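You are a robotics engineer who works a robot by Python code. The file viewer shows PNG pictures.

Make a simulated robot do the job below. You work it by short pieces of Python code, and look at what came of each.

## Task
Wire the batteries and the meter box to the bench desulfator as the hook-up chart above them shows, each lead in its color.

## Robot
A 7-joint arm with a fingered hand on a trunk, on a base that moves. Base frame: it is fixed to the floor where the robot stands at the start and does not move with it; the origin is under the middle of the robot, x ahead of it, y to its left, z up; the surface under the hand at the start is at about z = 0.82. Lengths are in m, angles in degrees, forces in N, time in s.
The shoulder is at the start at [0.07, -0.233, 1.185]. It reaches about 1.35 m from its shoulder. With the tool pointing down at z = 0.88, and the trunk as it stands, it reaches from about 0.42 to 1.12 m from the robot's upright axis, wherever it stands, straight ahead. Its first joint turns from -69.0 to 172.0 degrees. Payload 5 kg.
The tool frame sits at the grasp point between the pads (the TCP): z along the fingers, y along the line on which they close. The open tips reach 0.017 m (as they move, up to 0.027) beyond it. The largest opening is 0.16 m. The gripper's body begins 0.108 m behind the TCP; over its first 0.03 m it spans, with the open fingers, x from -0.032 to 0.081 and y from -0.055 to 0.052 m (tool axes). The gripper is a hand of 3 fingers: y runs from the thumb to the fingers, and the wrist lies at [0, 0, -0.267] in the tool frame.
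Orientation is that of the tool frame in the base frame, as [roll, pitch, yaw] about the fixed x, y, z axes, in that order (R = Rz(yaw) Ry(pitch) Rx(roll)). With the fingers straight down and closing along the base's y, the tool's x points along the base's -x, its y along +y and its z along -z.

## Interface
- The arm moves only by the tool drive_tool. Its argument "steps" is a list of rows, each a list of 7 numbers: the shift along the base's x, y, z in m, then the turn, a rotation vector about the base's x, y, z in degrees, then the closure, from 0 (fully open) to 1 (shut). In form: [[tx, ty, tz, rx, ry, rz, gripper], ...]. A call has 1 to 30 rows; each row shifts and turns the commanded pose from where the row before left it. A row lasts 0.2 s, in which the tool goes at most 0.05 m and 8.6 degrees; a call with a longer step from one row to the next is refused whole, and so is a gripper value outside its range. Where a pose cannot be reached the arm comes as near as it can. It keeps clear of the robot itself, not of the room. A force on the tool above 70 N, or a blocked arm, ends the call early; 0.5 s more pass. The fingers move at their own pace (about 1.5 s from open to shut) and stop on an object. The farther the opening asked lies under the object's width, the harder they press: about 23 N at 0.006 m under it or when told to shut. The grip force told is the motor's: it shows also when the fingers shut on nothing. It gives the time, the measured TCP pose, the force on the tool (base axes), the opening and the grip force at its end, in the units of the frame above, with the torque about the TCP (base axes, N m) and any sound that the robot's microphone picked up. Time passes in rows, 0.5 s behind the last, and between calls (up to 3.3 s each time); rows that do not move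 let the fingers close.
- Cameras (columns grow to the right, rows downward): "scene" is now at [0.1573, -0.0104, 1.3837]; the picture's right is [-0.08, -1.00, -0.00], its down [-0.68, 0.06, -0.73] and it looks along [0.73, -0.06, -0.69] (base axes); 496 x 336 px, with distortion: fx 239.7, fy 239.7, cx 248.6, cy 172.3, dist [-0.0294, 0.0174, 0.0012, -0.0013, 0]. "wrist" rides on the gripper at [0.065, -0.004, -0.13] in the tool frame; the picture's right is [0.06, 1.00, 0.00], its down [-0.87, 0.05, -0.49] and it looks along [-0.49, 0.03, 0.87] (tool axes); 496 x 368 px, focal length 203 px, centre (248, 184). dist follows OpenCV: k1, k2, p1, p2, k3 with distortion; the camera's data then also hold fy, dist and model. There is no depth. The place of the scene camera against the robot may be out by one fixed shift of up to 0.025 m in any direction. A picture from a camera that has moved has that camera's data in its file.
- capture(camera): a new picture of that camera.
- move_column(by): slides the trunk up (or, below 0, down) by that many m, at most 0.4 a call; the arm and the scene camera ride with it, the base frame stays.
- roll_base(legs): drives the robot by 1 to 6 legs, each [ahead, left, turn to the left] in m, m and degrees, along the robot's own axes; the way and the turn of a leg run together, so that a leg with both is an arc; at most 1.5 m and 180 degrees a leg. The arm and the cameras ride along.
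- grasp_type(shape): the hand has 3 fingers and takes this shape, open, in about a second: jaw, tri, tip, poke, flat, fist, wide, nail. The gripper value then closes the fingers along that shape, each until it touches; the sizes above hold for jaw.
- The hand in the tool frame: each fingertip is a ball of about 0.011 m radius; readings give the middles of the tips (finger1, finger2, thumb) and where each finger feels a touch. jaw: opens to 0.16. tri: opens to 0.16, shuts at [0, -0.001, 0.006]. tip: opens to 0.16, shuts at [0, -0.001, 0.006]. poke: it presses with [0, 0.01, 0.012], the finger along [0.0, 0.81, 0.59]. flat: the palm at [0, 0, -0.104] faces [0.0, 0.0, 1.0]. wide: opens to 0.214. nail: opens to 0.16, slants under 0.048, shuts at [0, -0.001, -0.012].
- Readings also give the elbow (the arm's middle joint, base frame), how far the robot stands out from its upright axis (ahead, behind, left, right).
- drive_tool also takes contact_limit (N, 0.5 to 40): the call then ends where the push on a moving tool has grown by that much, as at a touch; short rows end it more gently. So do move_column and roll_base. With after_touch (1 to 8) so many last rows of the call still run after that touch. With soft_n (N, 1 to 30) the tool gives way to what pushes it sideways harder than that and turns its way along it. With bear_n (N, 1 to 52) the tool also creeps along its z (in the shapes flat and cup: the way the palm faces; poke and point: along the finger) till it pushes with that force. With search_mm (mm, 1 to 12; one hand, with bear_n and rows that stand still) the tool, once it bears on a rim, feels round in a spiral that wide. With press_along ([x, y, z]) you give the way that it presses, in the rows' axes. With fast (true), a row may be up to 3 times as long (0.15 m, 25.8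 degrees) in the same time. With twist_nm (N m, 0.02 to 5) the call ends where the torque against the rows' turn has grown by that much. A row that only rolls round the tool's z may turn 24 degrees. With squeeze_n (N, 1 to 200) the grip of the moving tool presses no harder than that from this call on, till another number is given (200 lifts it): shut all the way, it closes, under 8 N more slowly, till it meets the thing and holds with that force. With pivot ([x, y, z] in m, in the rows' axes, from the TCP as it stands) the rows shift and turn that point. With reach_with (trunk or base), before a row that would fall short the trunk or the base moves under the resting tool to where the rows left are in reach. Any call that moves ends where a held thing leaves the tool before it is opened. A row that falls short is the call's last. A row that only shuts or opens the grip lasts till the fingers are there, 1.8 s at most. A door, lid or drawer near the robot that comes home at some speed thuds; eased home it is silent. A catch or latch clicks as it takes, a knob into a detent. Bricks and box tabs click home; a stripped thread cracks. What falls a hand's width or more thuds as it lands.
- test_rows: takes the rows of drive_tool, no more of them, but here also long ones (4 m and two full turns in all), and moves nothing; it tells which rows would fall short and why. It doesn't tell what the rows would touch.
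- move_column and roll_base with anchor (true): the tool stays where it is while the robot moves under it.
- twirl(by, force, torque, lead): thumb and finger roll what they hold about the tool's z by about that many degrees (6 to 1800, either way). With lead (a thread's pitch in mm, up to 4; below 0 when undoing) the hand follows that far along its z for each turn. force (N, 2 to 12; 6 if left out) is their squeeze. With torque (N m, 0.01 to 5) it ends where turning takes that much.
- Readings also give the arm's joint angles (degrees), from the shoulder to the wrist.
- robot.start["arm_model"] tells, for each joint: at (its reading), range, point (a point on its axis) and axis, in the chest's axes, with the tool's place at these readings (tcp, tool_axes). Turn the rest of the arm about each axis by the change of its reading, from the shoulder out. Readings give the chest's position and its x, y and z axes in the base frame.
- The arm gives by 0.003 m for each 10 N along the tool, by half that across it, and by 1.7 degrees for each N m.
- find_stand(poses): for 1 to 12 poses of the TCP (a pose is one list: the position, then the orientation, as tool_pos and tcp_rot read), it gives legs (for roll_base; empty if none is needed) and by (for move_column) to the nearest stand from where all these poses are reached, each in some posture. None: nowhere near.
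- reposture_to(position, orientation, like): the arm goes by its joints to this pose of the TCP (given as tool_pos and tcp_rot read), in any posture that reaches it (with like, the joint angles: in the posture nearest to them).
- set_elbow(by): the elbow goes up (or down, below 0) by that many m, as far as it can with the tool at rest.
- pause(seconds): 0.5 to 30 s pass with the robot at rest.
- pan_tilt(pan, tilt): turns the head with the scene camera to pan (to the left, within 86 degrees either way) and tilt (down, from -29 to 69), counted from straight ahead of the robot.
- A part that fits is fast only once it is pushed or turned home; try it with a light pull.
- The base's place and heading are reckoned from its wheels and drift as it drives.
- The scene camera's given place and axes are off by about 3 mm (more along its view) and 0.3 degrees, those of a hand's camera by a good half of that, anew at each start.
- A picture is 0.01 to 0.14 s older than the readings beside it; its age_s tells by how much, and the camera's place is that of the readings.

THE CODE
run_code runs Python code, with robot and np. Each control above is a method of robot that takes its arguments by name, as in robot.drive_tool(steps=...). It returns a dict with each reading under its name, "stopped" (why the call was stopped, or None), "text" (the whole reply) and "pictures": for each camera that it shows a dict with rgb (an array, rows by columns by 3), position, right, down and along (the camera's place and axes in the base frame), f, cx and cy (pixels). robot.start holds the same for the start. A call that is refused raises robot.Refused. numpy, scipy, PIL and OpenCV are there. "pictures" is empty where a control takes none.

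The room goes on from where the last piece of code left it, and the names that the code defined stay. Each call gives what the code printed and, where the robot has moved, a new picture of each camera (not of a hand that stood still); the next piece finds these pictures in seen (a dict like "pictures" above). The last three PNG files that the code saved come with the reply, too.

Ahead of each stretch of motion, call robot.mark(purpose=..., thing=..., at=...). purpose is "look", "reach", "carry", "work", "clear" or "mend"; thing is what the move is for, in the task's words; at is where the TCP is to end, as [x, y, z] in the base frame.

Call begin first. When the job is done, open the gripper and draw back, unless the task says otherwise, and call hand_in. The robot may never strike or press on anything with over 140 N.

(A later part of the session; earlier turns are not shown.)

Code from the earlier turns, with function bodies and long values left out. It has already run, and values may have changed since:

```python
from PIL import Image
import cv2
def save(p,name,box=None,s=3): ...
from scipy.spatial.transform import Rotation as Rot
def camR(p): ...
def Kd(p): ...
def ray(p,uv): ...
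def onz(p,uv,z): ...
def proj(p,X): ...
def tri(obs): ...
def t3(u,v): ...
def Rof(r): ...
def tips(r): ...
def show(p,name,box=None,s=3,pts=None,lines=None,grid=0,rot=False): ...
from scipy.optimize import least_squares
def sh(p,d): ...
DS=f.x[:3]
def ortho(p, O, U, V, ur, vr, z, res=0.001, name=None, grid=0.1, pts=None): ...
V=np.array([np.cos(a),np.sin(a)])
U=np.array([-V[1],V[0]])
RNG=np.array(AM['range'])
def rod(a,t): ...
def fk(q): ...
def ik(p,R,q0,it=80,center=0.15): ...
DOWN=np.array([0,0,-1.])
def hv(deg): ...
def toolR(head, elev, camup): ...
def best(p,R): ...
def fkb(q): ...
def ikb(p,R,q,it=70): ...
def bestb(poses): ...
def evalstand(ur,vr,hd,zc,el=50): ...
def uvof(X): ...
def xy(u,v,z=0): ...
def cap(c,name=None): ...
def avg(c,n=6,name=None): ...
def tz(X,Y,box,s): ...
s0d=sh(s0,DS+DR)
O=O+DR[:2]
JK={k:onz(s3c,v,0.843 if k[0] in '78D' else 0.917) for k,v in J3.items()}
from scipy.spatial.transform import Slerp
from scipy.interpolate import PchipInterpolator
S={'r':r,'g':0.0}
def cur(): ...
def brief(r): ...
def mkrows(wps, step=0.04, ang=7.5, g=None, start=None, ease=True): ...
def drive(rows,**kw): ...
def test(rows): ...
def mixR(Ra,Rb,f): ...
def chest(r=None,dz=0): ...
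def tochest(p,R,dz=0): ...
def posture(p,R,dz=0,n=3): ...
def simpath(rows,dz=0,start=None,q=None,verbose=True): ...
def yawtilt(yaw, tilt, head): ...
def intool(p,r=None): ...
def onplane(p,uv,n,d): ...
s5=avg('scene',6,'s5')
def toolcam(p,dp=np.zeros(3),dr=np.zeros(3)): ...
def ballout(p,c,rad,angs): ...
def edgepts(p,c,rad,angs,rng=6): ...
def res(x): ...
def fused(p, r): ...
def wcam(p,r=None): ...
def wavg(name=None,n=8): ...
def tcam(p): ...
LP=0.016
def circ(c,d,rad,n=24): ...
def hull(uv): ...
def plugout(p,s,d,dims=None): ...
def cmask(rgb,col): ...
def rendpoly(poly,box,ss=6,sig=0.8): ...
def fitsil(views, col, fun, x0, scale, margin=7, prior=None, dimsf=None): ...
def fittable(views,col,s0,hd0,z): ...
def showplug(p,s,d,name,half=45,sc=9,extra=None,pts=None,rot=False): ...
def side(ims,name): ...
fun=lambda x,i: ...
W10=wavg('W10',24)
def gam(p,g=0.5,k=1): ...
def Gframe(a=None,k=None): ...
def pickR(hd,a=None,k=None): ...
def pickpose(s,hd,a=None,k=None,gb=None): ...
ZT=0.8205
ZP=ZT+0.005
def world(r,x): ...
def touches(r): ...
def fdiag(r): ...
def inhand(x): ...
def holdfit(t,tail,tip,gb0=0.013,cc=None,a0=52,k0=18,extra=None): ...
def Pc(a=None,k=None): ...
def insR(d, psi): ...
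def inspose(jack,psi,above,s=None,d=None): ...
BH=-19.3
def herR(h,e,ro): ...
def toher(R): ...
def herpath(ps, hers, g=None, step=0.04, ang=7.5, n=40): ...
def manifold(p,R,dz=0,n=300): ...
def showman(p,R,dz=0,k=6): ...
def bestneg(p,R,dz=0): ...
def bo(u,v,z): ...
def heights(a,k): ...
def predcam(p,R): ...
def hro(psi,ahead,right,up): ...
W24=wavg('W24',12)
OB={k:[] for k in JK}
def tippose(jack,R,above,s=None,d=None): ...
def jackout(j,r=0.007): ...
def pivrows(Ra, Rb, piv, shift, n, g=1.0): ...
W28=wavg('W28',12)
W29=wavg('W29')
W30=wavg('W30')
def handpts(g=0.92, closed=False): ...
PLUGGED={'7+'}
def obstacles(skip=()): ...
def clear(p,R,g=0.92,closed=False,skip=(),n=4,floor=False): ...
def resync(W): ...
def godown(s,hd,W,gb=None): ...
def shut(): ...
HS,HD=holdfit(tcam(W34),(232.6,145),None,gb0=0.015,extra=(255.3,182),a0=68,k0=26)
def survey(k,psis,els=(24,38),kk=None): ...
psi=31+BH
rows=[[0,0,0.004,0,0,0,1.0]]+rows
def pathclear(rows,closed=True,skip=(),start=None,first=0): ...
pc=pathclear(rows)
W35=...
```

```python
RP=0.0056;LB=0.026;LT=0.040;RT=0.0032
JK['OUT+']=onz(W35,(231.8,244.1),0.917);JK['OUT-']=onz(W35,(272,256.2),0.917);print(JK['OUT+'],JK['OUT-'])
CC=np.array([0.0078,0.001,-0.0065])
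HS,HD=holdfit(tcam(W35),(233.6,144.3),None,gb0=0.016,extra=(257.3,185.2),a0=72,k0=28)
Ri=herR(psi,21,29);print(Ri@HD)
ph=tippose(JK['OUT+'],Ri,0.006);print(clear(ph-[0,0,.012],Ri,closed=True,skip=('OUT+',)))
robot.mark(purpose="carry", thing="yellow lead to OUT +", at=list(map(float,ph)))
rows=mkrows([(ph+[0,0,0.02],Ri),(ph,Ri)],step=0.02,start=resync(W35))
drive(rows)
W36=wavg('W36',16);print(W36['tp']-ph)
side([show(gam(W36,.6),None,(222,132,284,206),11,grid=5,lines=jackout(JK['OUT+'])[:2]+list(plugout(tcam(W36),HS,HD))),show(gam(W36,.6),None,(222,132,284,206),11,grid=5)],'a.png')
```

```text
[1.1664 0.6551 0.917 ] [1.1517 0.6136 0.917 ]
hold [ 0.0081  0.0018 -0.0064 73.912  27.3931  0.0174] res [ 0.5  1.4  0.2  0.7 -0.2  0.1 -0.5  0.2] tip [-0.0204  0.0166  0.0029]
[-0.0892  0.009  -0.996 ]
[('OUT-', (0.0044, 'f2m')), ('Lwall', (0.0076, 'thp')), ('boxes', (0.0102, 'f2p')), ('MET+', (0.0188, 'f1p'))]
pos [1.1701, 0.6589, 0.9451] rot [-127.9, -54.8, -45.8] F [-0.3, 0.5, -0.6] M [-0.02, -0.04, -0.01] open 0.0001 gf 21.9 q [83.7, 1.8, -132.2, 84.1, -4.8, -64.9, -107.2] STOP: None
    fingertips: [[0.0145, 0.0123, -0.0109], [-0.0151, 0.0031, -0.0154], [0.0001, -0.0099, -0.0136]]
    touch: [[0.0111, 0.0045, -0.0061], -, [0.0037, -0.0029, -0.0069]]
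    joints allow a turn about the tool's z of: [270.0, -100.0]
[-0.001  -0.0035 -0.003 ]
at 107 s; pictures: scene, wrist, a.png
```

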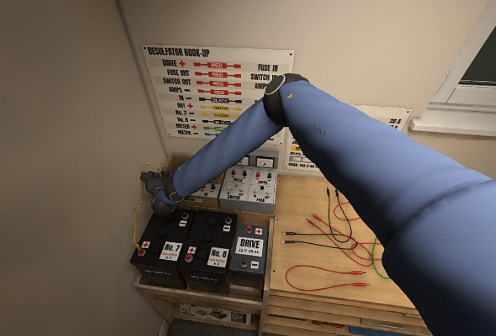

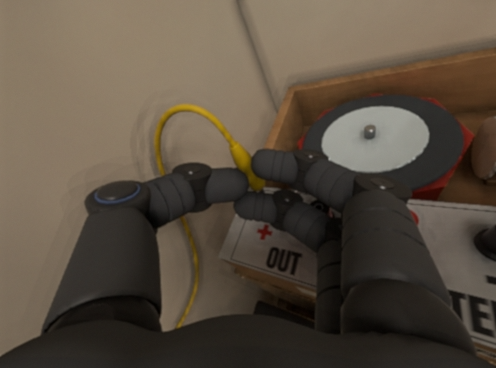

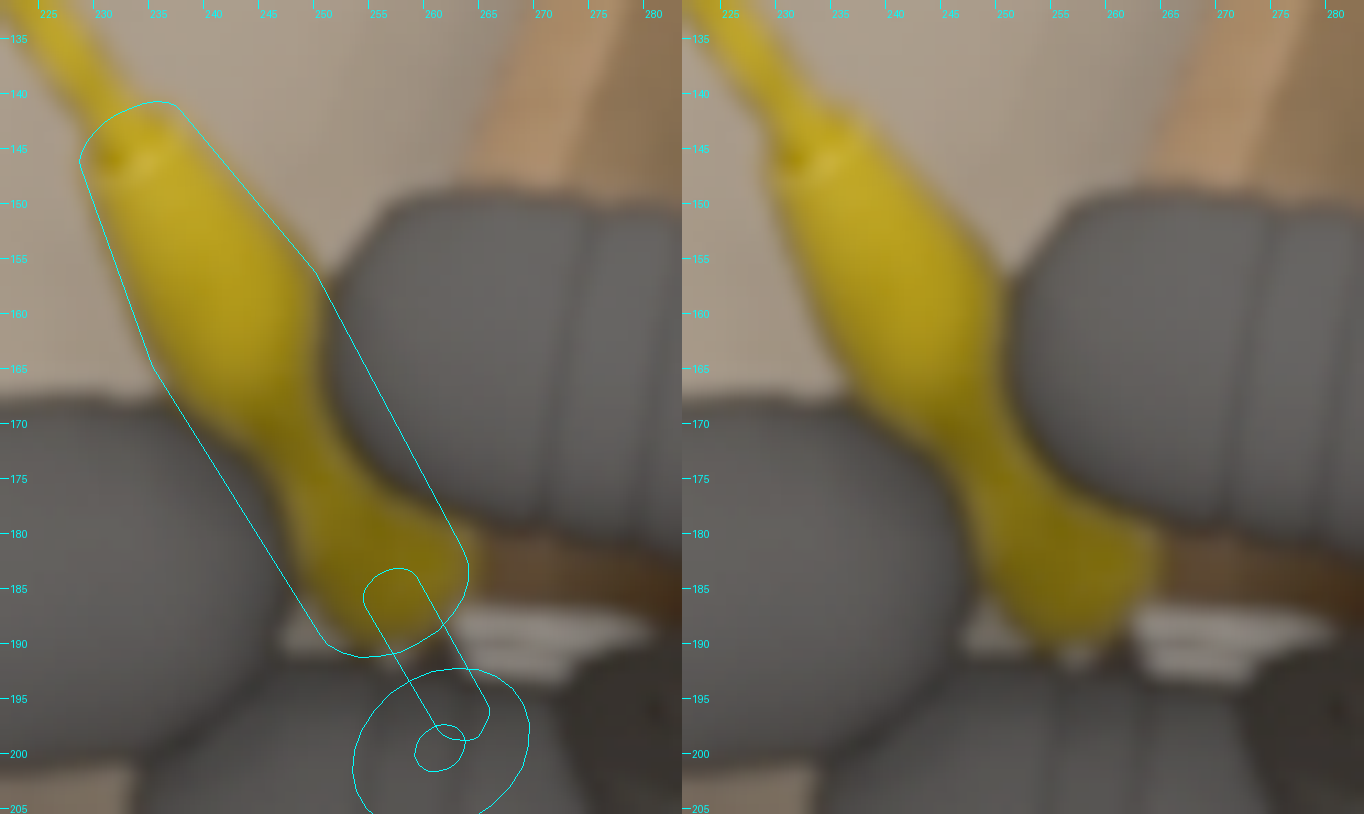

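```python
HM=np.zeros((368,496),'u1')
cv2.fillPoly(HM,[np.array([(0,368),(0,345),(35,328),(66,212),(80,184),(138,175),(168,159),(208,158),(240,163),(250,150),(262,145),(338,146),(350,162),(404,174),(412,198),(446,258),(484,340),(496,345),(496,368)]),],1)
cv2.fillPoly(HM,[np.array([(166,322),(162,260),(164,220),(208,206),(228,204),(236,221),(268,227),(288,240),(312,258),(311,316),(240,310)])],0)
def handmask(p,col=None):
    m=HM.copy()
    if col and col not in('black',):
        c=(cmask(p['rgb'],col)>0.5).astype('u1');n,lab=cv2.connectedComponents(cv2.dilate(c,np.ones((3,3),'u1')))
        for i in range(1,n):
            ys,xs=np.nonzero(lab==i)
            if np.ptp(xs)+np.ptp(ys)>60:m[lab==i]=1
    m[125:170,220:255]=1
    return cv2.dilate(m,np.ones((5,5),'u1'))
def align(A,B,center,z,rad=0.07,col=None,box=None,show_=False):
    # shift to add to points measured in A so that they hold in B's frame
    g=np.arange(-rad,rad,0.0008);xx,yy=np.meshgrid(g,g);X=np.c_[center[0]+xx.ravel(),center[1]+yy.ravel(),np.full(xx.size,z)]
    def px(p,X):
        c=(X-p['position'])@camR(p);return c[:,0]/c[:,2]*p['f']+p['cx'],c[:,1]/c[:,2]*p['f']+p['cy']
    def samp(img,p,X,cv=0):
        u,v=px(p,X);return cv2.remap(img,u.reshape(xx.shape).astype('f4'),v.reshape(xx.shape).astype('f4'),cv2.INTER_LINEAR,borderValue=cv)
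    uv=np.c_[(X[:,:2]-O)@U,(X[:,:2]-O)@V];ok=np.ones(len(X),bool)
    if box is not None:ok=(uv[:,0]>box[0])&(uv[:,0]<box[1])&(uv[:,1]>box[2])&(uv[:,1]<box[3])
    ok=ok.reshape(xx.shape)
    for p in(A,B):
        m=handmask(p,col)
        for k,j in JK.items():
            if np.linalg.norm(j[:2]-center[:2])<rad*1.6+.03 and abs(j[2]-z-.022)<.02:
                cv2.fillConvexPoly(m,hull(proj(p,np.vstack([circ(j+[0,0,.04*(k in PLUGGED)],DOWN,.009),circ(np.array([*j[:2],z]),DOWN,.010)]))).astype('i4'),1)
        ok&=samp(m.astype('f4'),p,X,1)<0.01
    gA,gB=[np.log(p['rgb'].astype('f4').mean(2)+15) for p in(A,B)];w=ok.astype('f4')
    def hp(I,s):
        f=lambda a,s:cv2.GaussianBlur(a,(0,0),s)
        return (f(I*w,s)/(f(w,s)+1e-3)-f(I*w,7)/(f(w,7)+1e-3))[ok]
    IA=samp(gA,A,X);x=np.zeros(3)
    for s in(3,1.0):
        a=hp(IA,s)
        def res(x):
            b=hp(samp(gB,B,X+x*1e-3),s);return np.r_[(b/b.std()-a/a.std())/6,x/[6,6,1.5]]
        f=least_squares(res,x,lambda x:np.array([(res(x+e*.2)-res(x-e*.2))/.4 for e in np.eye(3)]).T,loss='soft_l1',f_scale=.2,max_nfev=25);x=f.x
    b=hp(samp(gB,B,X+x*1e-3),1.0);print('align mm',np.round(x,2),'ncc %.2f'%np.corrcoef(a,b)[0,1],'n',ok.sum())
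    if show_:
        IB=samp(gB,B,X+x*1e-3);f=lambda I:Image.fromarray(np.clip((I-I[ok].mean())*150+128,0,255).astype('u1')*ok.astype('u1')).convert('RGB').resize((350,350))
        side([f(IA),f(IB)],'c.png')
    return x*1e-3
DESB=(0.255,0.535,0.305,0.372)
dx=align(W35,W36,JK['OUT+'],0.897,0.08,'yellow',DESB,True)
def report(W,j,psi):
    tip=W['tp']+W['tR']@(HS+LP*HD);e=j-tip;dw=W['tR']@HD
    print('tip->jack ahead %.1f right %.1f down %.1f mm'%(e@hv(psi)*1e3,e@hv(psi-90)*1e3,-e[2]*1e3),'pin lean ahead %.1f right %.1f deg'%(np.degrees(dw@hv(psi)),np.degrees(dw@hv(psi-90))));return e
e=report(W36,JK['OUT+']+dx,psi)
```

```text
align mm [-0.43 -0.9  -0.33] ncc 0.98 n 3007
tip->jack ahead 0.9 right -2.4 down 3.2 mm pin lean ahead -4.6 right -1.6 deg
at 107 s; pictures: c.png
```

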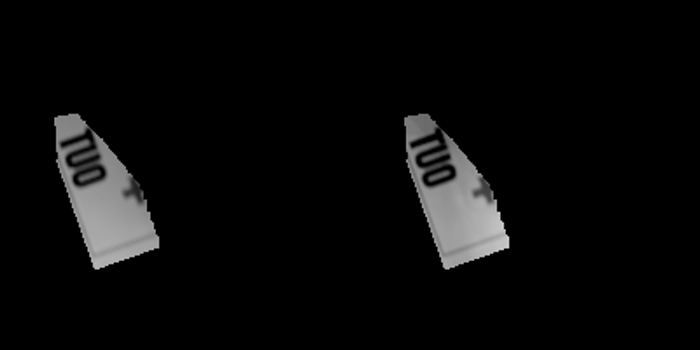

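```python
def feel(e,depth=0.007,lim=6.5):
    n=int(np.ceil((-e[2]+depth)/0.002));dz=(-e[2]+depth)/n
    rows=[[float(e[0]),float(e[1]),0,0,0,0,1.0],[0,0,0,0,0,0,1.0]]+[[0,0,-dz,0,0,0,1.0]]*n
    return drive(rows,contact_limit=lim)
robot.mark(purpose="work", thing="yellow plug into OUT +", at=list(map(float,ph-[0,0,0.022])))
r=feel(e,0.008);fdiag(r)
W37=wavg('W37',12)
dx=align(W35,W37,JK['OUT+'],0.897,0.08,'yellow',DESB)
e=report(W37,JK['OUT+']+dx,psi)
show(gam(W37,.6),'a.png',(222,132,284,206),9,grid=5,lines=jackout(JK['OUT+']+dx)[:2]+list(plugout(tcam(W37),HS,HD)))
```

```text
pos [1.1724, 0.6624, 0.9356] rot [-128.3, -54.9, -45.5] F [0.1, -1.6, 0.9] M [-0.07, 0.03, -0.01] open 0.0001 gf 22.5 q [83.0, 1.0, -132.5, 82.6, -4.6, -64.4, -107.1] STOP: stopped in row 8: the force on the tool changed by as much as was asked; the commanded pose now lies on the row's line, as far along as the tool got
    fingertips: [[0.0145, 0.0123, -0.0109], [-0.0149, 0.0036, -0.0159], [0.0001, -0.0099, -0.0136]]
    touch: [[0.0102, 0.0047, -0.0052], -, [0.0039, -0.0028, -0.0078]]
    joints allow a turn about the tool's z of: [270.0, -100.0]
    stopped in row 8: the force on the tool changed by as much as was asked; the commanded pose now lies on the row's line, as far along as the tool got
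    f1 z 0.9458 ('touch rel', array([ 0.0034,  0.0096, -0.0021]), 'z 0.9437')
    f2 z 0.9275 
    th z 0.9450 ('touch rel', array([ 0.0069, -0.0068, -0.0022]), 'z 0.9428')
align mm [ 0.2  -0.71 -0.33] ncc 0.97 n 2633
tip->jack ahead -1.5 right 2.0 down -6.1 mm pin lean ahead -4.7 right -1.4 deg
at 109 s; pictures: scene, wrist, a.png
```

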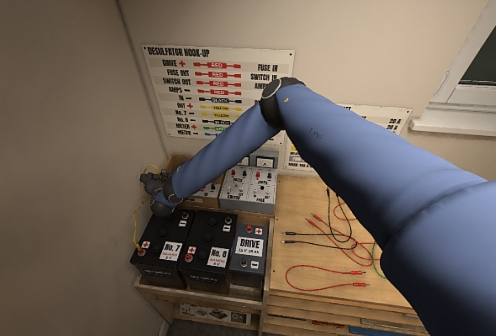

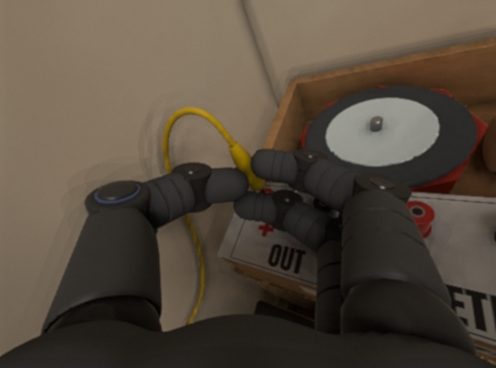

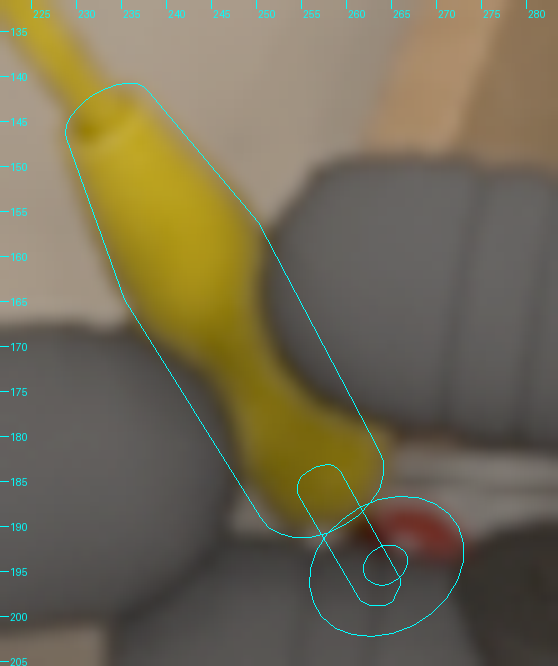

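```python
c=hro(psi,-0.002,0.002,0)
rows=[[float(c[0]/2),float(c[1]/2),-0.0015,0,0,0,1.0]]*2+[[0,0,-0.0015,0,0,0,1.0]]*2
r=drive(rows,contact_limit=10);fdiag(r)
W38=wavg('W38',12)
dx=align(W35,W38,JK['OUT+'],0.897,0.08,'yellow',DESB)
e=report(W38,JK['OUT+']+dx,psi)
show(gam(W38,.6),'a.png',(222,132,284,206),9,grid=5,lines=jackout(JK['OUT+']+dx)[:2]+list(plugout(tcam(W38),HS,HD)))
```

```text
pos [1.1699, 0.6627, 0.9315] rot [-128.0, -54.8, -45.7] F [-0.7, 1.5, 5.2] M [-0.01, 0.03, 0.0] open 0.0001 gf 22.0 q [82.8, 0.9, -133.2, 82.5, -4.0, -64.5, -106.9] STOP: None
    fingertips: [[0.0145, 0.0123, -0.0109], [-0.015, 0.0017, -0.0158], [0.0001, -0.0099, -0.0136]]
    touch: [[0.01, 0.0049, -0.0047], [-0.0114, 0.0065, -0.0091], [0.0041, -0.003, -0.0076]]
    joints allow a turn about the tool's z of: [270.0, -100.0]
    f1 z 0.9416 ('touch rel', array([ 0.0038,  0.0096, -0.0025]), 'z 0.9391')
    f2 z 0.9241 ('touch rel', array([ 0.0076, -0.0045, -0.0016]), 'z 0.9225')
    th z 0.9409 ('touch rel', array([ 0.0072, -0.0067, -0.002 ]), 'z 0.9389')
align mm [-0.26 -0.08 -0.25] ncc 0.96 n 2420
tip->jack ahead 0.7 right 0.5 down -10.6 mm pin lean ahead -4.6 right -1.6 deg
at 111 s; pictures: scene, wrist, a.png
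```

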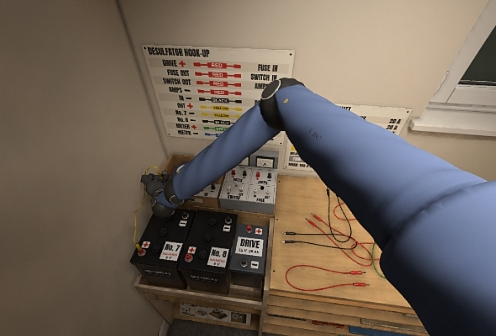

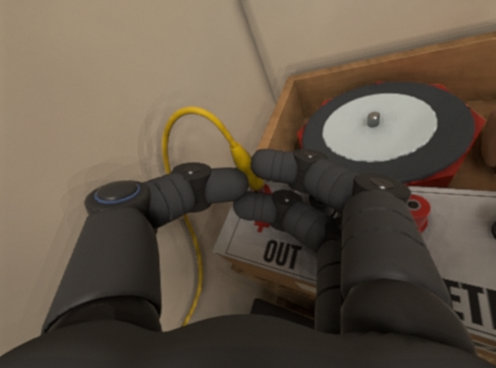

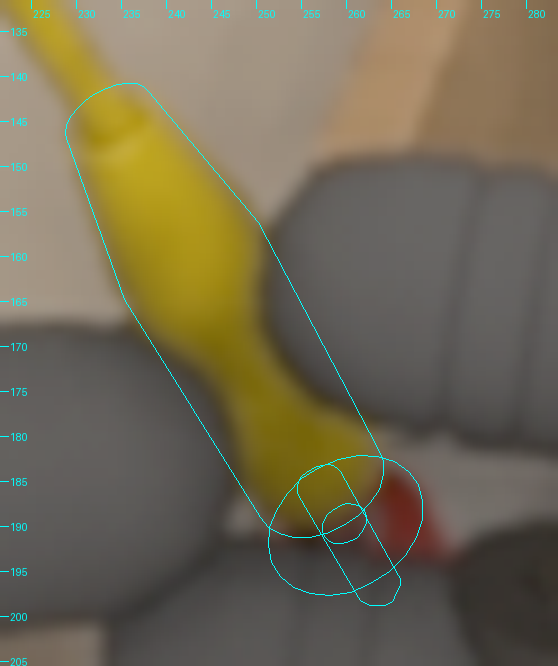

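```python
R=W38['tR'];cp=HS-0.0174*HD
R2=herR(psi+1,34,29)
r=drive(pivrows(R,R2,cp,[-0.0005,0,-0.001],5),contact_limit=10);fdiag(r)
rows=[[0,0,-0.0015,0,0,0,1.0]]*11
r=drive(rows,contact_limit=13);fdiag(r)
W39=wavg('W39',8);print('pinch',W39['tp']+W39['tR']@cp-JK['OUT+'])
show(gam(W39,.6),'a.png',(222,132,284,206),7,grid=5,lines=jackout(JK['OUT+'])[:2])
```

```text
pos [1.1685, 0.6608, 0.9301] rot [-143.9, -46.5, -32.4] F [1.3, 2.9, 2.9] M [-0.03, -0.1, 0.01] open 0.0001 gf 22.1 q [80.5, 5.8, -119.2, 83.0, -22.7, -54.2, -105.9] STOP: None
    fingertips: [[0.0145, 0.0123, -0.0109], [-0.0152, 0.0023, -0.0156], [0.0003, -0.0106, -0.0121]]
    touch: [[0.0098, 0.0051, -0.0043], -, [0.0037, -0.0038, -0.0058]]
    joints allow a turn about the tool's z of: [240.0, -100.0]
    f1 z 0.9417 ('touch rel', array([ 0.0031,  0.0095, -0.0042]), 'z 0.9375')
    f2 z 0.9268 
    th z 0.9413 ('touch rel', array([ 0.0066, -0.0063, -0.0038]), 'z 0.9376')
pos [1.1671, 0.6624, 0.922] rot [-144.1, -46.4, -32.2] F [0.1, 2.2, 3.6] M [-0.03, -0.05, 0.02] open 0.0001 gf 21.5 q [80.1, 5.6, -119.6, 82.5, -22.3, -54.0, -106.0] STOP: stopped in row 11: the force on the tool changed by as much as was asked; the commanded pose now lies on the row's line, as far along as the tool got
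    fingertips: [[0.0152, 0.0111, -0.0124], [-0.015, 0.0023, -0.0168], [0.0004, -0.0114, -0.0129]]
    touch: [[0.0107, 0.0042, -0.0071], -, [0.0033, -0.0046, -0.0061]]
    joints allow a turn about the tool's z of: [240.0, -100.0]
    heard: snap
    stopped in row 11: the force on the tool changed by as much as was asked; the commanded pose now lies on the row's line, as far along as the tool got
    f1 z 0.9354 ('touch rel', array([ 0.0022,  0.0089, -0.0034]), 'z 0.9320')
    f2 z 0.9196 
    th z 0.9341 ('touch rel', array([ 0.0067, -0.006 , -0.0044]), 'z 0.9297')
pinch [0.0005 0.0005 0.0141]
at 115 s; pictures: scene, wrist, a.png
```

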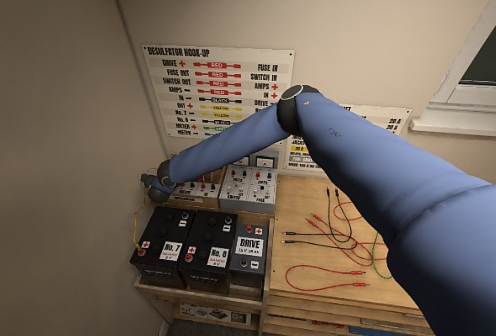

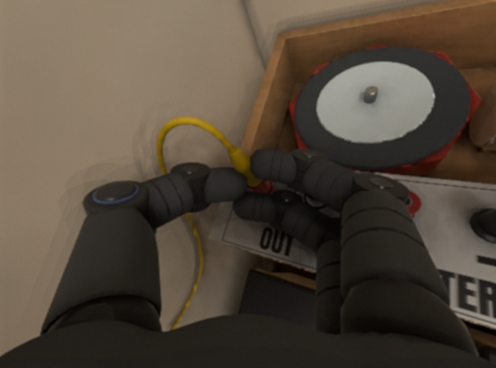

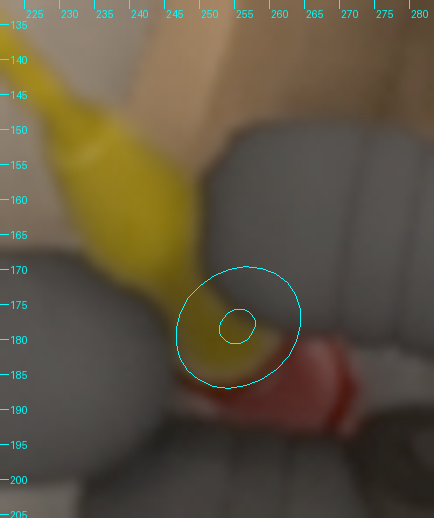

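```python
def pullrelease(name,psi,g=0.94,back=0.05,up=0.07,right=0.01):
    p,R=cur()
    robot.mark(purpose="work", thing="light pull on the plug in "+name, at=list(map(float,p+[0,0,.002])))
    r=robot.drive_tool(steps=[[0,0,0.0008,0,0,0,1.0]]*5+[[0,0,0,0,0,0,1.0]]*2,contact_limit=4);S['r']=r
    print('pull: rose %.1f mm'%((r['tool_pos'][2]-p[2])*1e3),'F',r['ft_force'],[l for l in r['text'].split('\n') if l.startswith(('mean','heard'))],'stopped' if r['stopped'] else 'NOT STOPPED')
    if r['tool_pos'][2]-p[2]>0.003:return None
    p,R=cur();pr=p+hro(psi,-back,right,up)
    robot.mark(purpose="clear", thing="plug in "+name, at=list(map(float,pr)))
    S['g']=g
    rows=[[0,0,0,0,0,0,g]]+mkrows([(p+hro(psi,-0.016,0,0.016),R),(pr,R,0.92)],step=0.02)
    return drive(rows,contact_limit=None) if False else drive(rows)
r=pullrelease('OUT +',psi,right=0.03);PLUGGED.add('OUT+')
W40=wavg('W40',6)
def bestneg2(p,R,dz=0,sh_=np.zeros(3)):
    q,el=manifold(p-sh_,R,dz,150)
    if len(q)==0:return -99
    m=np.minimum(q-RNG[:,0],RNG[:,1]-q).min(1);a=(q[:,6]<0)&(q[:,5]>-80)&(q[:,2]<-60)
    return m[a].max() if a.any() else -99
for du,dv in((0,0),(-0.2,0),(0,-0.2)):
  for dz in(0,-0.2,-0.35):
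    print(du,dv,dz,' | '.join(n+' '+' '.join('%3d'%bestneg2(JK[n]+[0,0,.03],herR(ps_+BH,23,27),dz,bo(du,dv,0)) for ps_ in(15,35,55,75)) for n in('8+','7-','8-','D+','D-')))
```

```text
pull: rose 0.7 mm F [-0.6, 2.3, 1.2] [] stopped
pos [1.1252, 0.6225, 0.9932] rot [-144.3, -46.4, -32.1] F [0.4, -0.1, 0.2] M [0.02, 0.05, -0.03] open 0.0115 gf 0.0 q [83.2, 12.4, -114.5, 95.6, -31.1, -59.2, -102.1] STOP: None
    fingertips: [[0.0154, 0.0162, -0.0112], [-0.0152, 0.0176, -0.0112], [-0.0001, -0.019, -0.0135]]
    joints allow a turn about the tool's z of: [260.0, -110.0]
0 0 0 8+ -99 -99 -99 -99 | 7-   0   9  10   8 | 8- -99  -6   0   1 | D+ -99 -99  -7  -4 | D- -99 -99 -99 -99
0 0 -0.2 8+ -99 -99 -99  -2 | 7-   0  25  16  14 | 8- -99  -6   4   5 | D+ -99 -99  -4   0 | D- -99 -99 -99 -99
0 0 -0.35 8+ -99 -99   0   3 | 7-   5  22  20  24 | 8- -99   6   9  14 | D+ -99 -99   2   9 | D- -99 -99 -99 -99
-0.2 0 0 8+ -99   2   3   5 | 7-  13  23  19  17 | 8-   2   8  11  10 | D+ -99   0   3   4 | D- -99 -99 -99  -7
-0.2 0 -0.2 8+ -99 -99  20  16 | 7-   0  28  30  23 | 8-   1  27  13  15 | D+ -99   7   9   8 | D- -99 -99 -99   0
-0.2 0 -0.35 8+ -99 -99  20  20 | 7-   0  30  37  31 | 8-   3  23  21  24 | D+ -99  13  12  17 | D- -99 -99   1   4
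0 -0.2 0 8+   0   2   7   6 | 7-  28  25  20  17 | 8-  21  17  14  13 | D+  10  11  10   9 | D- -99  -3   0   0
0 -0.2 -0.2 8+   0  16  13  12 | 7-  41  33  24  20 | 8-  34  23  17  14 | D+  23  17  13  10 | D- -99  -2   3   2
0 -0.2 -0.35 8+   6  17  17  17 | 7-  33  39  30  23 | 8-  29  27  24  19 | D+  20  20  21  13 | D- -99   5   9  11
at 119 s; pictures: scene, wrist
```

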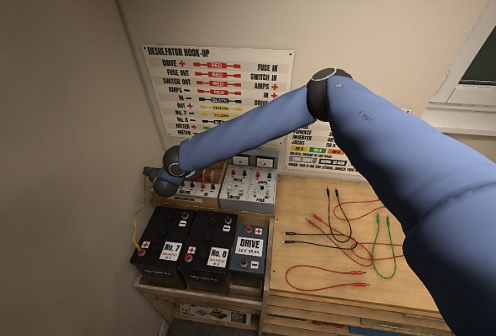

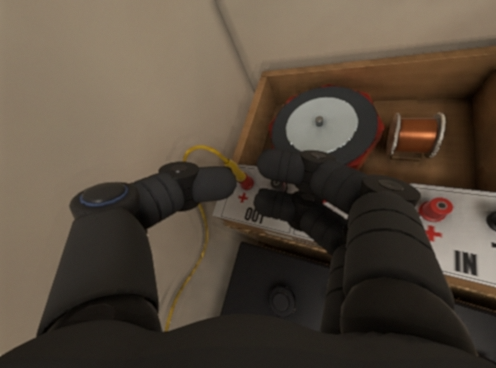

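```python
s5c=sh(s5,DS)
show(s5c,'a.png',(390,110,496,240),8,grid=10)
print('sill',uvof(tri([(s0d,t3(985,76)),(s5c,(409.5,125))])[0]),tri([(s0d,t3(985,76)),(s5c,(409.5,125))])[1])
AA=69.;KK=36.;GB=0.019
# plug shoulders and headings from the rectified first picture (bench axes)
sY3=xy(-0.802,0.437,ZP);hY3=-75+BH
pp,Rp=pickpose(sY3,hY3);showman(pp,Rp,0,6)
for ps_ in(20,45,70):print(ps_);showman(JK['8+']+[0,0,.03],herR(ps_+BH,21,27),0,5)
```

```text
sill [-0.4702  0.5197  1.1795] [array([-2.2,  2.7]), array([ 2.3, -1.8])]
    [ 15.  43.  31.  53. -39. -75.  36.] elbow [-0.52 -0.06  1.12]
    [ 29.  66. -35.  46. -62. -31.  93.] elbow [-0.61 -0.01  1.29]
    [ 46.  27.  68.  45.  62. -42. -94.] elbow [-0.33  0.12  1.16]
    [ 59.  71. -92.  49. -54.  -8. 113.] elbow [-0.61  0.03  1.37]
    [  73.   31.  119.   52.   45.    3. -136.] elbow [-0.33  0.2   1.34]
    [  87.   40.  147.   57.   18.   18. -167.] elbow [-0.4   0.2   1.44]
20
    [-30. -23. -24. 111.  20. -12.  86.] elbow [-0.04 -0.6   1.03]
    [ -3.   7. -62. 108.  65. -26. 108.] elbow [-0.22 -0.32  0.93]
    [  48.   13. -103.  107.  -71. -115.  -70.] elbow [-0.13  0.1   1.11]
    [  50.   13. -106.  108.  -67. -114.  -72.] elbow [-0.13  0.11  1.13]
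    [  75.   -3. -147.  111.   18. -107. -113.] elbow [0.04 0.17 1.32]
45
    [-28. -23.  -6. 115. -20. -29.  93.] elbow [-0.04 -0.59  1.02]
    [ -1.  23. -58. 115.  32. -31. 124.] elbow [-0.36 -0.24  0.96]
    [ 30.  30. -99. 113.  59. -40. 140.] elbow [-0.33 -0.    1.05]
    [  52.   22. -129.  111.   79.  -50.  149.] elbow [-0.22  0.13  1.14]
    [  78.   -6. -147.  112.  -70. -100.  -35.] elbow [0.07 0.17 1.35]
70
    [-16. -14.   5. 112. -58. -34. 114.] elbow [-0.09 -0.47  0.95]
    [  6.  33. -53. 114.  -4. -21. 143.] elbow [-0.42 -0.15  1.01]
    [ 30.  41. -86. 114.  17. -22. 155.] elbow [-0.42  0.01  1.1 ]
    [  50.   38. -113.  113.   33.  -25.  164.] elbow [-0.37  0.11  1.18]
    [  71.   23. -147.  112.   57.  -33.  176.] elbow [-0.21  0.21  1.29]
at 119 s; pictures: a.png
```

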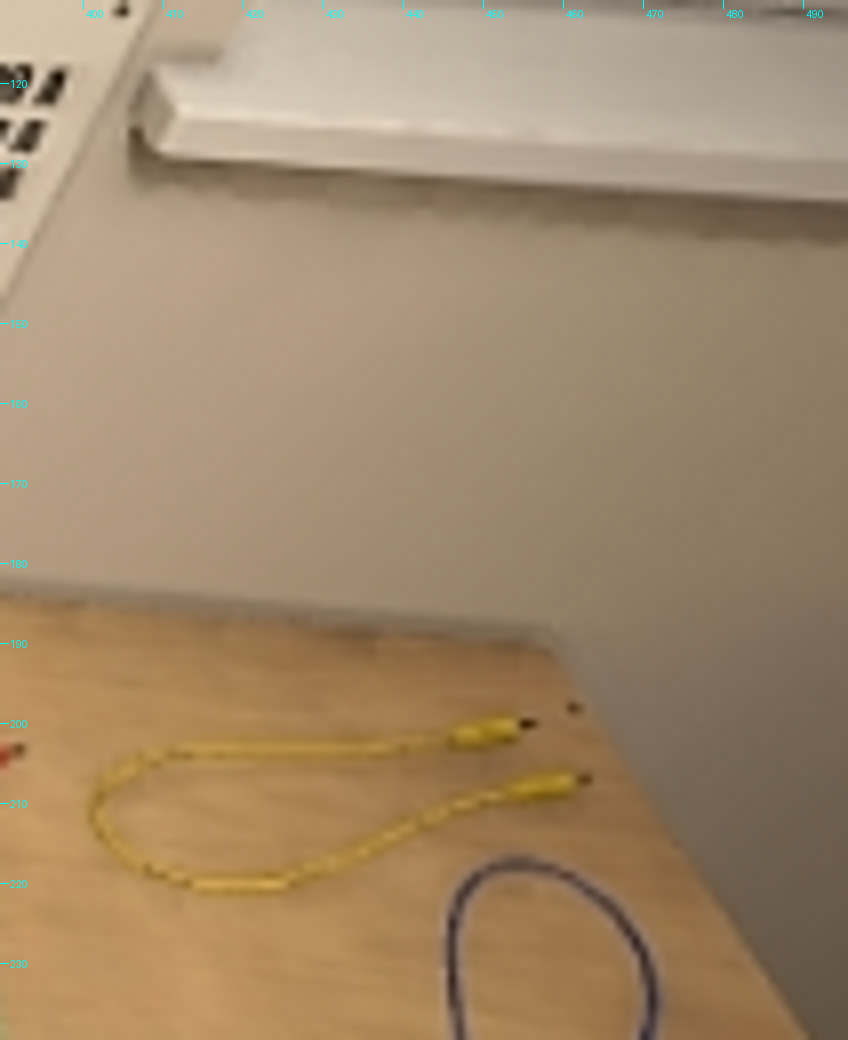

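```python
def fkw(q):
    c,C=chest();p,R,pts,_=fk(q);return C@p+c,C@R,pts@C.T+c
def iknear(p,R,q0):
    pc,Rc=tochest(p,R);q=np.array(q0,float)[None]
    for k in range(40):
        pp,RR,pts,axs=fkb(q);e=np.c_[pc-pp,0.3*Rot.from_matrix(Rc@RR.transpose(0,2,1)).as_rotvec()]
        J=np.concatenate([np.cross(axs,pp[:,None]-pts),0.3*axs],2).transpose(0,2,1)
        dq=(J.transpose(0,2,1)@np.linalg.solve(J@J.transpose(0,2,1)+3e-4*np.eye(6),e[...,None]))[...,0]
        q=np.clip(q+np.degrees(dq*min(1,.3/np.abs(dq).max())),RNG[:,0],RNG[:,1])
    return q[0],np.linalg.norm(e)
def jrots(q0,q1,R0,R1,n):
    # orientations that a joint-space move would pass, matched to the exact ends
    Rs=[fkw(np.array(q0)+(np.array(q1)-np.array(q0))*f)[1] for f in np.linspace(0,1,n)]
    a=Rot.from_matrix(R0@Rs[0].T).as_rotvec();b=Rot.from_matrix(R1@Rs[-1].T).as_rotvec()
    return [Rot.from_rotvec(a*(1-f)+b*f).as_matrix()@X for f,X in zip(np.linspace(0,1,n),Rs)]
def jpath(vias,R1,like,g=None,rot=(0.0,1.0),step=0.04,ang=7.8,start=None,q0=None,n=41):
    p0,R0=cur() if start is None else start;q0=S['r']['joint angles'] if q0 is None else q0
    ps=np.array([p0]+[np.array(v,float) for v in vias]);t=np.r_[0,np.cumsum(np.linalg.norm(np.diff(ps,axis=0),axis=1)**.8)];t/=t[-1]
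    q1,e=iknear(ps[-1],R1,like);print('goal q',np.round(q1),'err %.4f'%e)
    Rs=Slerp(np.linspace(0,1,n),Rot.from_matrix(jrots(q0,q1,R0,R1,n)));tt=np.linspace(0,1,n)
    f=np.clip((tt-rot[0])/(rot[1]-rot[0]),0,1);f=0.5*f+0.5*f*f*(3-2*f)
    pp=PchipInterpolator(t,ps)(tt);RR=Rs(f).as_matrix();g=S['g'] if g is None else g
    return mkrows([(pp[i],RR[i],g) for i in range(1,n)],step,ang,start=(p0,R0))
def trace(rows,k=4,start=None):
    p,R=cur() if start is None else start
    for i,x in enumerate(rows):
        p=p+x[:3];R=Rot.from_rotvec(np.radians(x[3:6])).as_matrix()@R
        if i%k==k-1 or i==len(rows)-1:h=toher(R);print('  ',i,np.round(uvof(p),2),'head %.0f el %.0f roll %.0f'%(h[0]-BH,h[1],h[2]))
a_,b_=onz(s5c,(461,207.5),ZP),onz(s5c,(452.5,208.6),ZP);print(uvof(a_),uvof(b_))
pp,Rp=pickpose(sY3,hY3);ph=pp+[0,0,0.06]
rows=jpath([xy(0.30,0.25,1.08),xy(-0.1,0.30,1.10),xy(-0.6,0.40,1.0),ph],Rp,[59,71,-92,49,-54,-8,113],g=0.92,rot=(0.05,0.95),step=0.048)
trace(rows);print(pathclear(rows,False));test(rows+mkrows([(pp,Rp)],start=(ph,Rp)))
```

```text
[-0.8079  0.4437  0.8255] [-0.7681  0.4326  0.8255]
goal q [ 63.  75. -91.  54. -59. -11. 113.] err 0.0000
   3 [0.34 0.26 1.07] head 28 el 36 roll 41
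   7 [0.2  0.25 1.09] head 19 el 42 roll 64
   11 [0.07 0.27 1.1 ] head 10 el 47 roll 87
   15 [-0.05  0.29  1.1 ] head -1 el 52 roll 109
   19 [-0.16  0.31  1.1 ] head -12 el 56 roll 129
   23 [-0.27  0.33  1.08] head -24 el 60 roll 149
   27 [-0.39  0.36  1.06] head -37 el 63 roll 167
   31 [-0.51  0.38  1.03] head -51 el 66 roll -176
   35 [-0.63  0.41  0.99] head -65 el 68 roll -158
   39 [-0.78  0.43  0.9 ] head -75 el 69 roll -144
   40 [-0.79  0.43  0.88] head -75 el 69 roll -144
(40, ('Bwall', (0.045, 'f1p')))
22 every row is in reach
fingertips at the last pose, as now bent (base frame): [[0.831, -0.596, 0.831], [0.812, -0.617, 0.84], [0.795, -0.584, 0.83]]
at 119 s; pictures: scene, wrist
```

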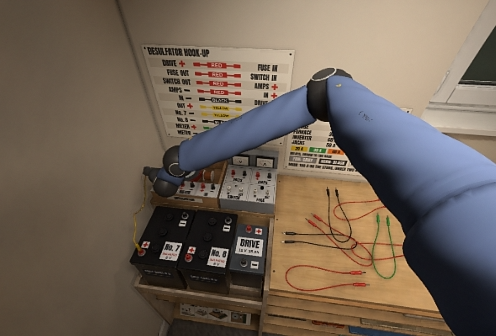

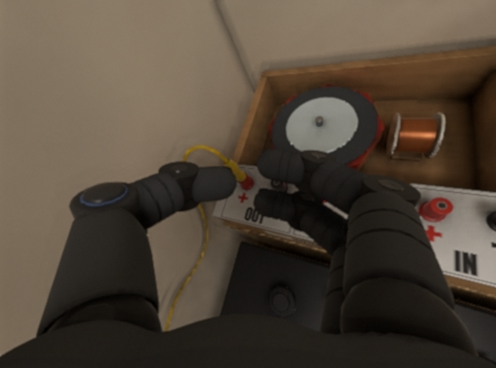

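```python
robot.mark(purpose="reach", thing="second yellow lead, first plug", at=list(map(float,pp)))
def hoverfit(name,col,s0,hd0,z=None,half=60,sc=6):
    W=wavg(name);z=z or ZP
    s,h,e=fittable([W],col,s0,hd0,z);s,h,e=fittable([W],col,s,h,z);print('fit',s,np.round(uvof(s),3),'hd %.1f (bench %.1f) e %.3f'%(h,h-BH,e))
    showplug(gam(W,.7),s,hv(h),'a.png',half,sc);return W,s,h
drive(rows)
W41,sP,hP=hoverfit('W41','yellow',sY3,hY3)
```

```text
pos [0.8668, -0.2547, 1.0436] rot [-177.7, 24.8, 121.4] F [0.4, 0.3, 0.8] M [0.04, 0.01, 0.04] open 0.0115 gf 0.1 q [110.1, 78.0, -127.1, 108.7, -73.7, -26.7, 88.6] STOP: None
    fingertips: [[0.0154, 0.0162, -0.0112], [-0.0152, 0.0176, -0.0112], [-0.0001, -0.019, -0.0135]]
    joints allow a turn about the tool's z of: [80.0, -260.0]
pos [0.8073, -0.6, 0.8821] rot [167.5, 16.6, 47.9] F [0.3, 0.0, 0.8] M [0.01, 0.03, -0.03] open 0.0116 gf 0.1 q [83.2, 74.0, -121.3, 57.9, -53.5, -3.7, 120.5] STOP: None
    fingertips: [[0.0154, 0.0162, -0.0112], [-0.0152, 0.0176, -0.0112], [-0.0001, -0.019, -0.0135]]
    joints allow a turn about the tool's z of: [60.0, -300.0]
fit [ 0.8094 -0.6121  0.8255] [-0.807  0.436  0.826] hd -92.0 (bench -72.7) e 0.043
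at 128 s; pictures: scene, wrist, a.png
```

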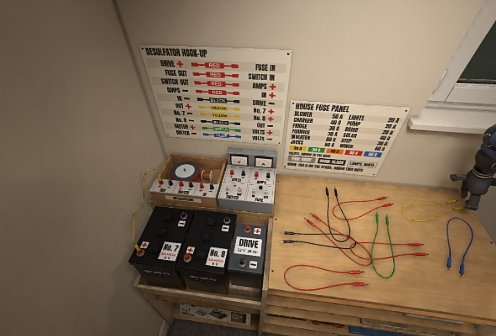

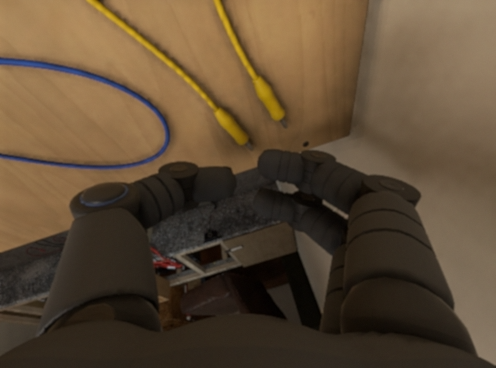

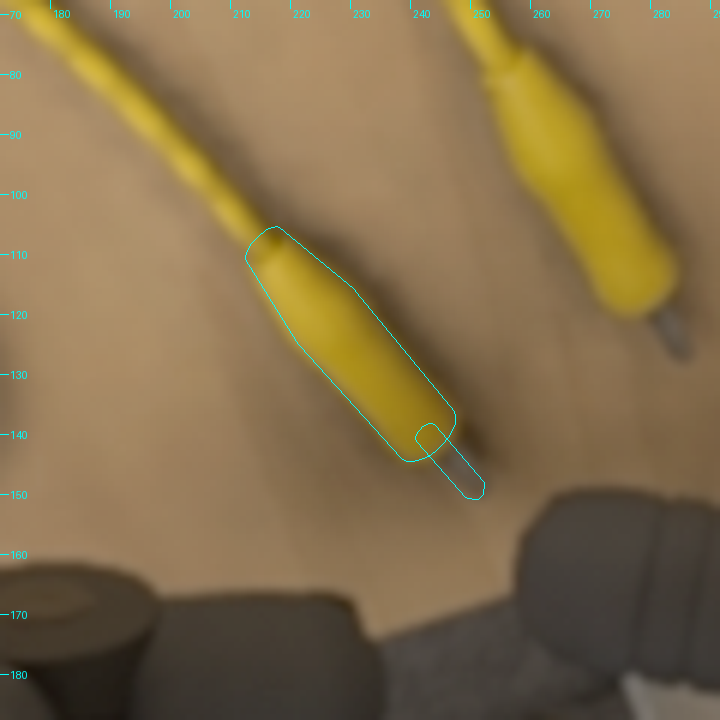

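```python
GB=0.017
def shut(c=(0,0,0),sq=22):
    rows=[[float(c[0]),float(c[1]),0,0,0,0,0.92]] if np.hypot(c[0],c[1])>0.0012 else []
    rows+=[[0,0,-0.0015,0,0,0,0.95],[0,0,-0.001,0,0,0,0.98],[0,0,-0.0003,0,0,0,1.0],[0,0,0,0,0,0,1.0],[0,0,0,0,0,0,1.0],[0,0,0,0,0,0,1.0]]
    r=drive(rows,squeeze_n=sq);fdiag(r);ft=np.array(r['fingertips']);print('GAP %.4f'%(ft[0,1]-ft[2,1]));return r
def centre(col,s,h,z=None):
    W=wavg();W['occ']=np.zeros((368,496));W['occ'][(W['rgb'].astype(int).max(2)-W['rgb'].astype(int).min(2)<14)&(HM>0)]=1
    s2,h2,e=fittable([W],col,s,h,z or ZP);pp,Rp=pickpose(s2,h2);c=pp-W['tp']
    print('plug moved',np.round((s2-s)*1e3,1),'%.1f'%(h2-h),'e %.3f'%e,'correction along %.1f left %.1f z %.1f'%(c@hv(h)*1e3,c@hv(h+90)*1e3,c[2]*1e3));return W,s2,h2,c
r=godown(sP,hP,W41)
W42,s2_,h2_,c=centre('yellow',sP,hP)
if np.hypot(*c[:2])<0.005 and abs(c[2])<0.005: r=shut(c)
W43=wavg('W43')
side([showplug(gam(W42,.6),s2_,hv(h2_),None,40,7),show(gam(W43,.6),None,(205,120,285,200),7,grid=5)],'a.png')
```

```text
pos [0.805, -0.6047, 0.8248] rot [167.6, 17.1, 50.2] F [-0.1, -0.5, -0.2] M [0.05, 0.03, 0.02] open 0.0117 gf 0.0 q [75.3, 70.5, -120.5, 52.9, -47.4, -0.6, 119.9] STOP: stopped in row 13: the force on the tool changed by as much as was asked; the commanded pose now lies on the row's line, as far along as the tool got
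    fingertips: [[0.0154, 0.0162, -0.0112], [-0.0152, 0.0176, -0.0112], [-0.0001, -0.019, -0.0135]]
    touch: [-, -, [0.0068, -0.0198, -0.0016]]
    joints allow a turn about the tool's z of: [60.0, -300.0]
    stopped in row 13: the force on the tool changed by as much as was asked; the commanded pose now lies on the row's line, as far along as the tool got
    f1 z 0.8341 
    f2 z 0.8433 
    th z 0.8335 ('touch rel', array([ 0.0034,  0.0013, -0.0133]), 'z 0.8202')
off target [-0.0002  0.0005  0.0014]
plug moved [-0.6  0.4  0. ] 0.1 e 0.097 correction along -0.7 left -1.2 z -1.3
pos [0.8046, -0.6028, 0.8231] rot [167.4, 16.9, 50.1] F [2.0, -0.7, 4.7] M [0.07, -0.07, 0.01] open 0.0 gf 22.3 q [75.0, 70.6, -120.2, 53.1, -47.2, -0.7, 120.1] STOP: None
    mean force: [0.77, -0.23, 4.66]
    fingertips: [[0.0152, 0.0118, -0.0117], [-0.0149, 0.0025, -0.0145], [0.0001, -0.0099, -0.0141]]
    touch: [[0.0139, 0.0047, -0.0065], -, [0.0048, -0.0035, -0.0092]]
    joints allow a turn about the tool's z of: [60.0, -300.0]
    f1 z 0.8321 ('touch rel', array([-0.0065,  0.0013, -0.006 ]), 'z 0.8261')
    f2 z 0.8415 
    th z 0.8342 ('touch rel', array([ 0.0079, -0.002 , -0.0046]), 'z 0.8296')
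GAP 0.0217
at 134 s; pictures: scene, wrist, a.png
```

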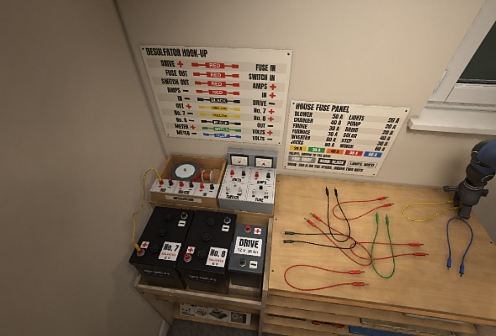

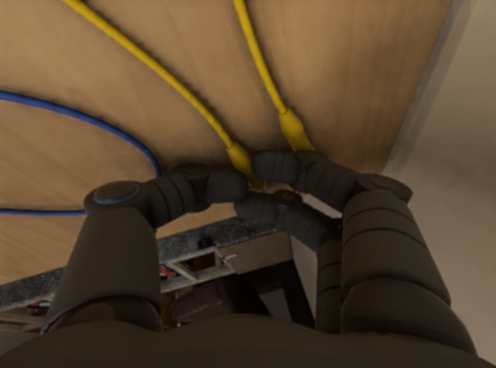

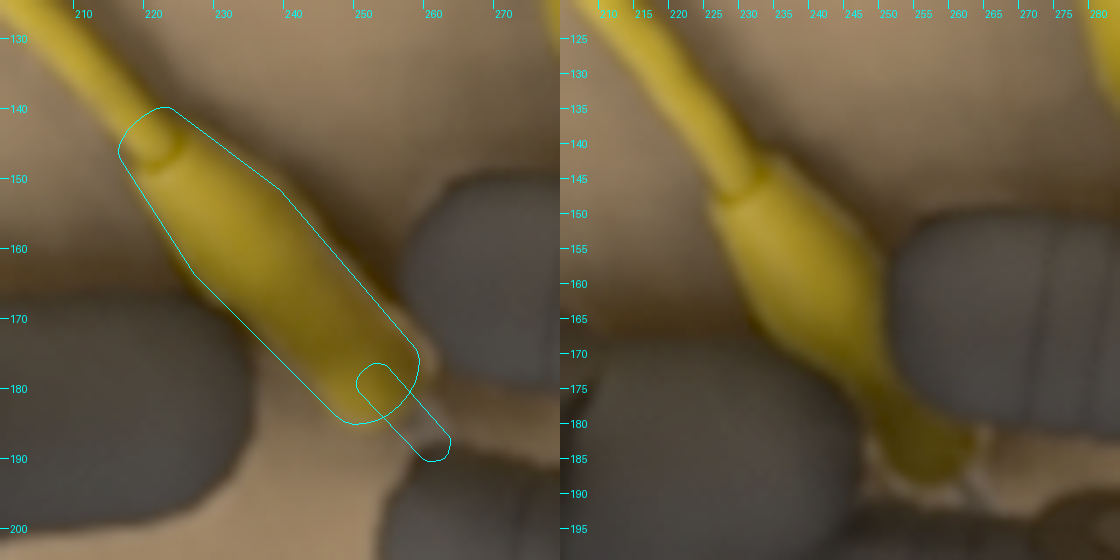

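```python
def leash(rows,tail,start=None,k=4):
    p,R=cur() if start is None else start;t=np.array(tail[:2],float);o=[]
    for i,x in enumerate(rows):
        p=p+x[:3];H=p[2]-ZT;L=np.interp(H,[0,.1,.2,.28,.35,.45,.52],[.44,.42,.39,.35,.27,.14,0.01]);d=p[:2]-t;n=np.linalg.norm(d)
        if n>L:t=p[:2]-d/n*L;o.append(np.round(uvof(t)[:2],2).tolist())
    print('free plug path',o[::k],o[-1:]);return t
CC=np.array([0.0085,0.0008,-0.0068])
HS,HD=holdfit(tcam(W43),(230,145.3),None,gb0=0.016,extra=(256,183),a0=70,k0=30)
survey('8+',(20,35,50,65),els=(21,34))
psi=42+BH;Ri=herR(psi,21,29)
pj=tippose(JK['8+'],Ri,0);pl=pj+hro(psi,0.015,0.05,0.05)
p,R=cur()
for vm in(0.10,0.14,0.18):
    rows=jpath([p+[0,0,.04],xy(-0.62,0.30,1.07),xy(-0.38,vm+.02,1.10),xy(-0.1,vm,1.08),xy(0.15,vm-.02,1.0),pl],Ri,[30,30,-99,113,59,-40,140],rot=(0.08,0.8),step=0.042)
    test(rows+mkrows([(pj,Ri)],start=(pl,Ri)));leash(rows+mkrows([(pj,Ri)],start=(pl,Ri)),xy(-0.74,0.46))
trace(rows)
```

```text
hold [ 0.0084  0.0008 -0.0068 69.7573 29.9319  0.0166] res [-0.1  0.  -0.1  0.3 -0.  -0.  -0.  -0. ] tip [-0.0181  0.0161  0.0045]
20  | el21 m9 cap:24(f2m) D-:121(f1p) 7+plug:134(thp) | el34 m19 cap:19(f1m) D-:121(f1p) 7+plug:127(thp) | open cap:16(f1m) D-:118(f1p)
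35  | el21 m13 cap:17(f2m) D-:110(f1p) 7+plug:142(thm) | el34 m12 cap:17(f2m) D-:111(f1p) 7+plug:140(thm) | open cap:7(f2m) D-:108(f1p)
50  | el21 m-99 cap:10(f2m) D-:90(palm) 7+plug:151(thm) | el34 m3 cap:9(f2m) D-:100(palm) 7+plug:147(thm) | open cap:-3(f2m) D-:100(palm)
65  | el21 m-99 cap:5(f2m) D-:65(palm) 8-:138(f1p) | el34 m3 cap:3(f2m) D-:80(palm) 8-:138(f1p) | open cap:-7(f2m) D-:80(palm)
goal q [ 32.  32. -96. 116.  58. -45. 142.] err 0.0000
18 would fall short: row 11, 12, 13, 14, 15, 16, 17, 18 (row 11: joint 2, 3, 4 at its end (1 is at the shoulder); short by 0.012 m and 2.0 degrees; another posture of the arm reaches the last pose; with reach_with the robot looks for a place from which the rows are in reach)
fingertips at the last pose, as now bent (base frame): [[0.834, 0.549, 0.88], [0.815, 0.565, 0.861], [0.82, 0.572, 0.879]]
free plug path [[-0.74, 0.46], [-0.62, 0.34], [-0.5, 0.27], [-0.37, 0.21], [-0.25, 0.18], [-0.14, 0.16]] [[-0.11, 0.15]]
goal q [ 32.  32. -96. 116.  58. -45. 142.] err 0.0000
18 every row is in reach
fingertips at the last pose, as now bent (base frame): [[0.834, 0.549, 0.88], [0.815, 0.565, 0.86], [0.82, 0.572, 0.879]]
free plug path [[-0.72, 0.44], [-0.6, 0.34], [-0.47, 0.28], [-0.34, 0.24], [-0.22, 0.21], [-0.12, 0.19]] [[-0.1, 0.18]]
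goal q [ 32.  32. -96. 116.  58. -45. 142.] err 0.0000
18 every row is in reach
fingertips at the last pose, as now bent (base frame): [[0.834, 0.549, 0.88], [0.815, 0.565, 0.861], [0.82, 0.572, 0.879]]
free plug path [[-0.71, 0.44], [-0.58, 0.35], [-0.45, 0.3], [-0.32, 0.26], [-0.19, 0.23], [-0.11, 0.21]] [[-0.09, 0.21]]
   3 [-0.76  0.4   0.95] head -62 el 69 roll -136
   7 [-0.66  0.32  1.05] head -27 el 68 roll -108
   11 [-0.51  0.25  1.09] head 18 el 57 roll -68
   15 [-0.35  0.19  1.1 ] head 39 el 41 roll -37
   19 [-0.19  0.18  1.09] head 45 el 27 roll -8
   23 [-0.02  0.18  1.06] head 43 el 21 roll 17
   27 [0.13 0.16 1.01] head 42 el 21 roll 29
   31 [0.27 0.12 0.93] head 42 el 21 roll 29
   32 [0.29 0.11 0.92] head 42 el 21 roll 29
at 134 s; pictures: scene, wrist
```

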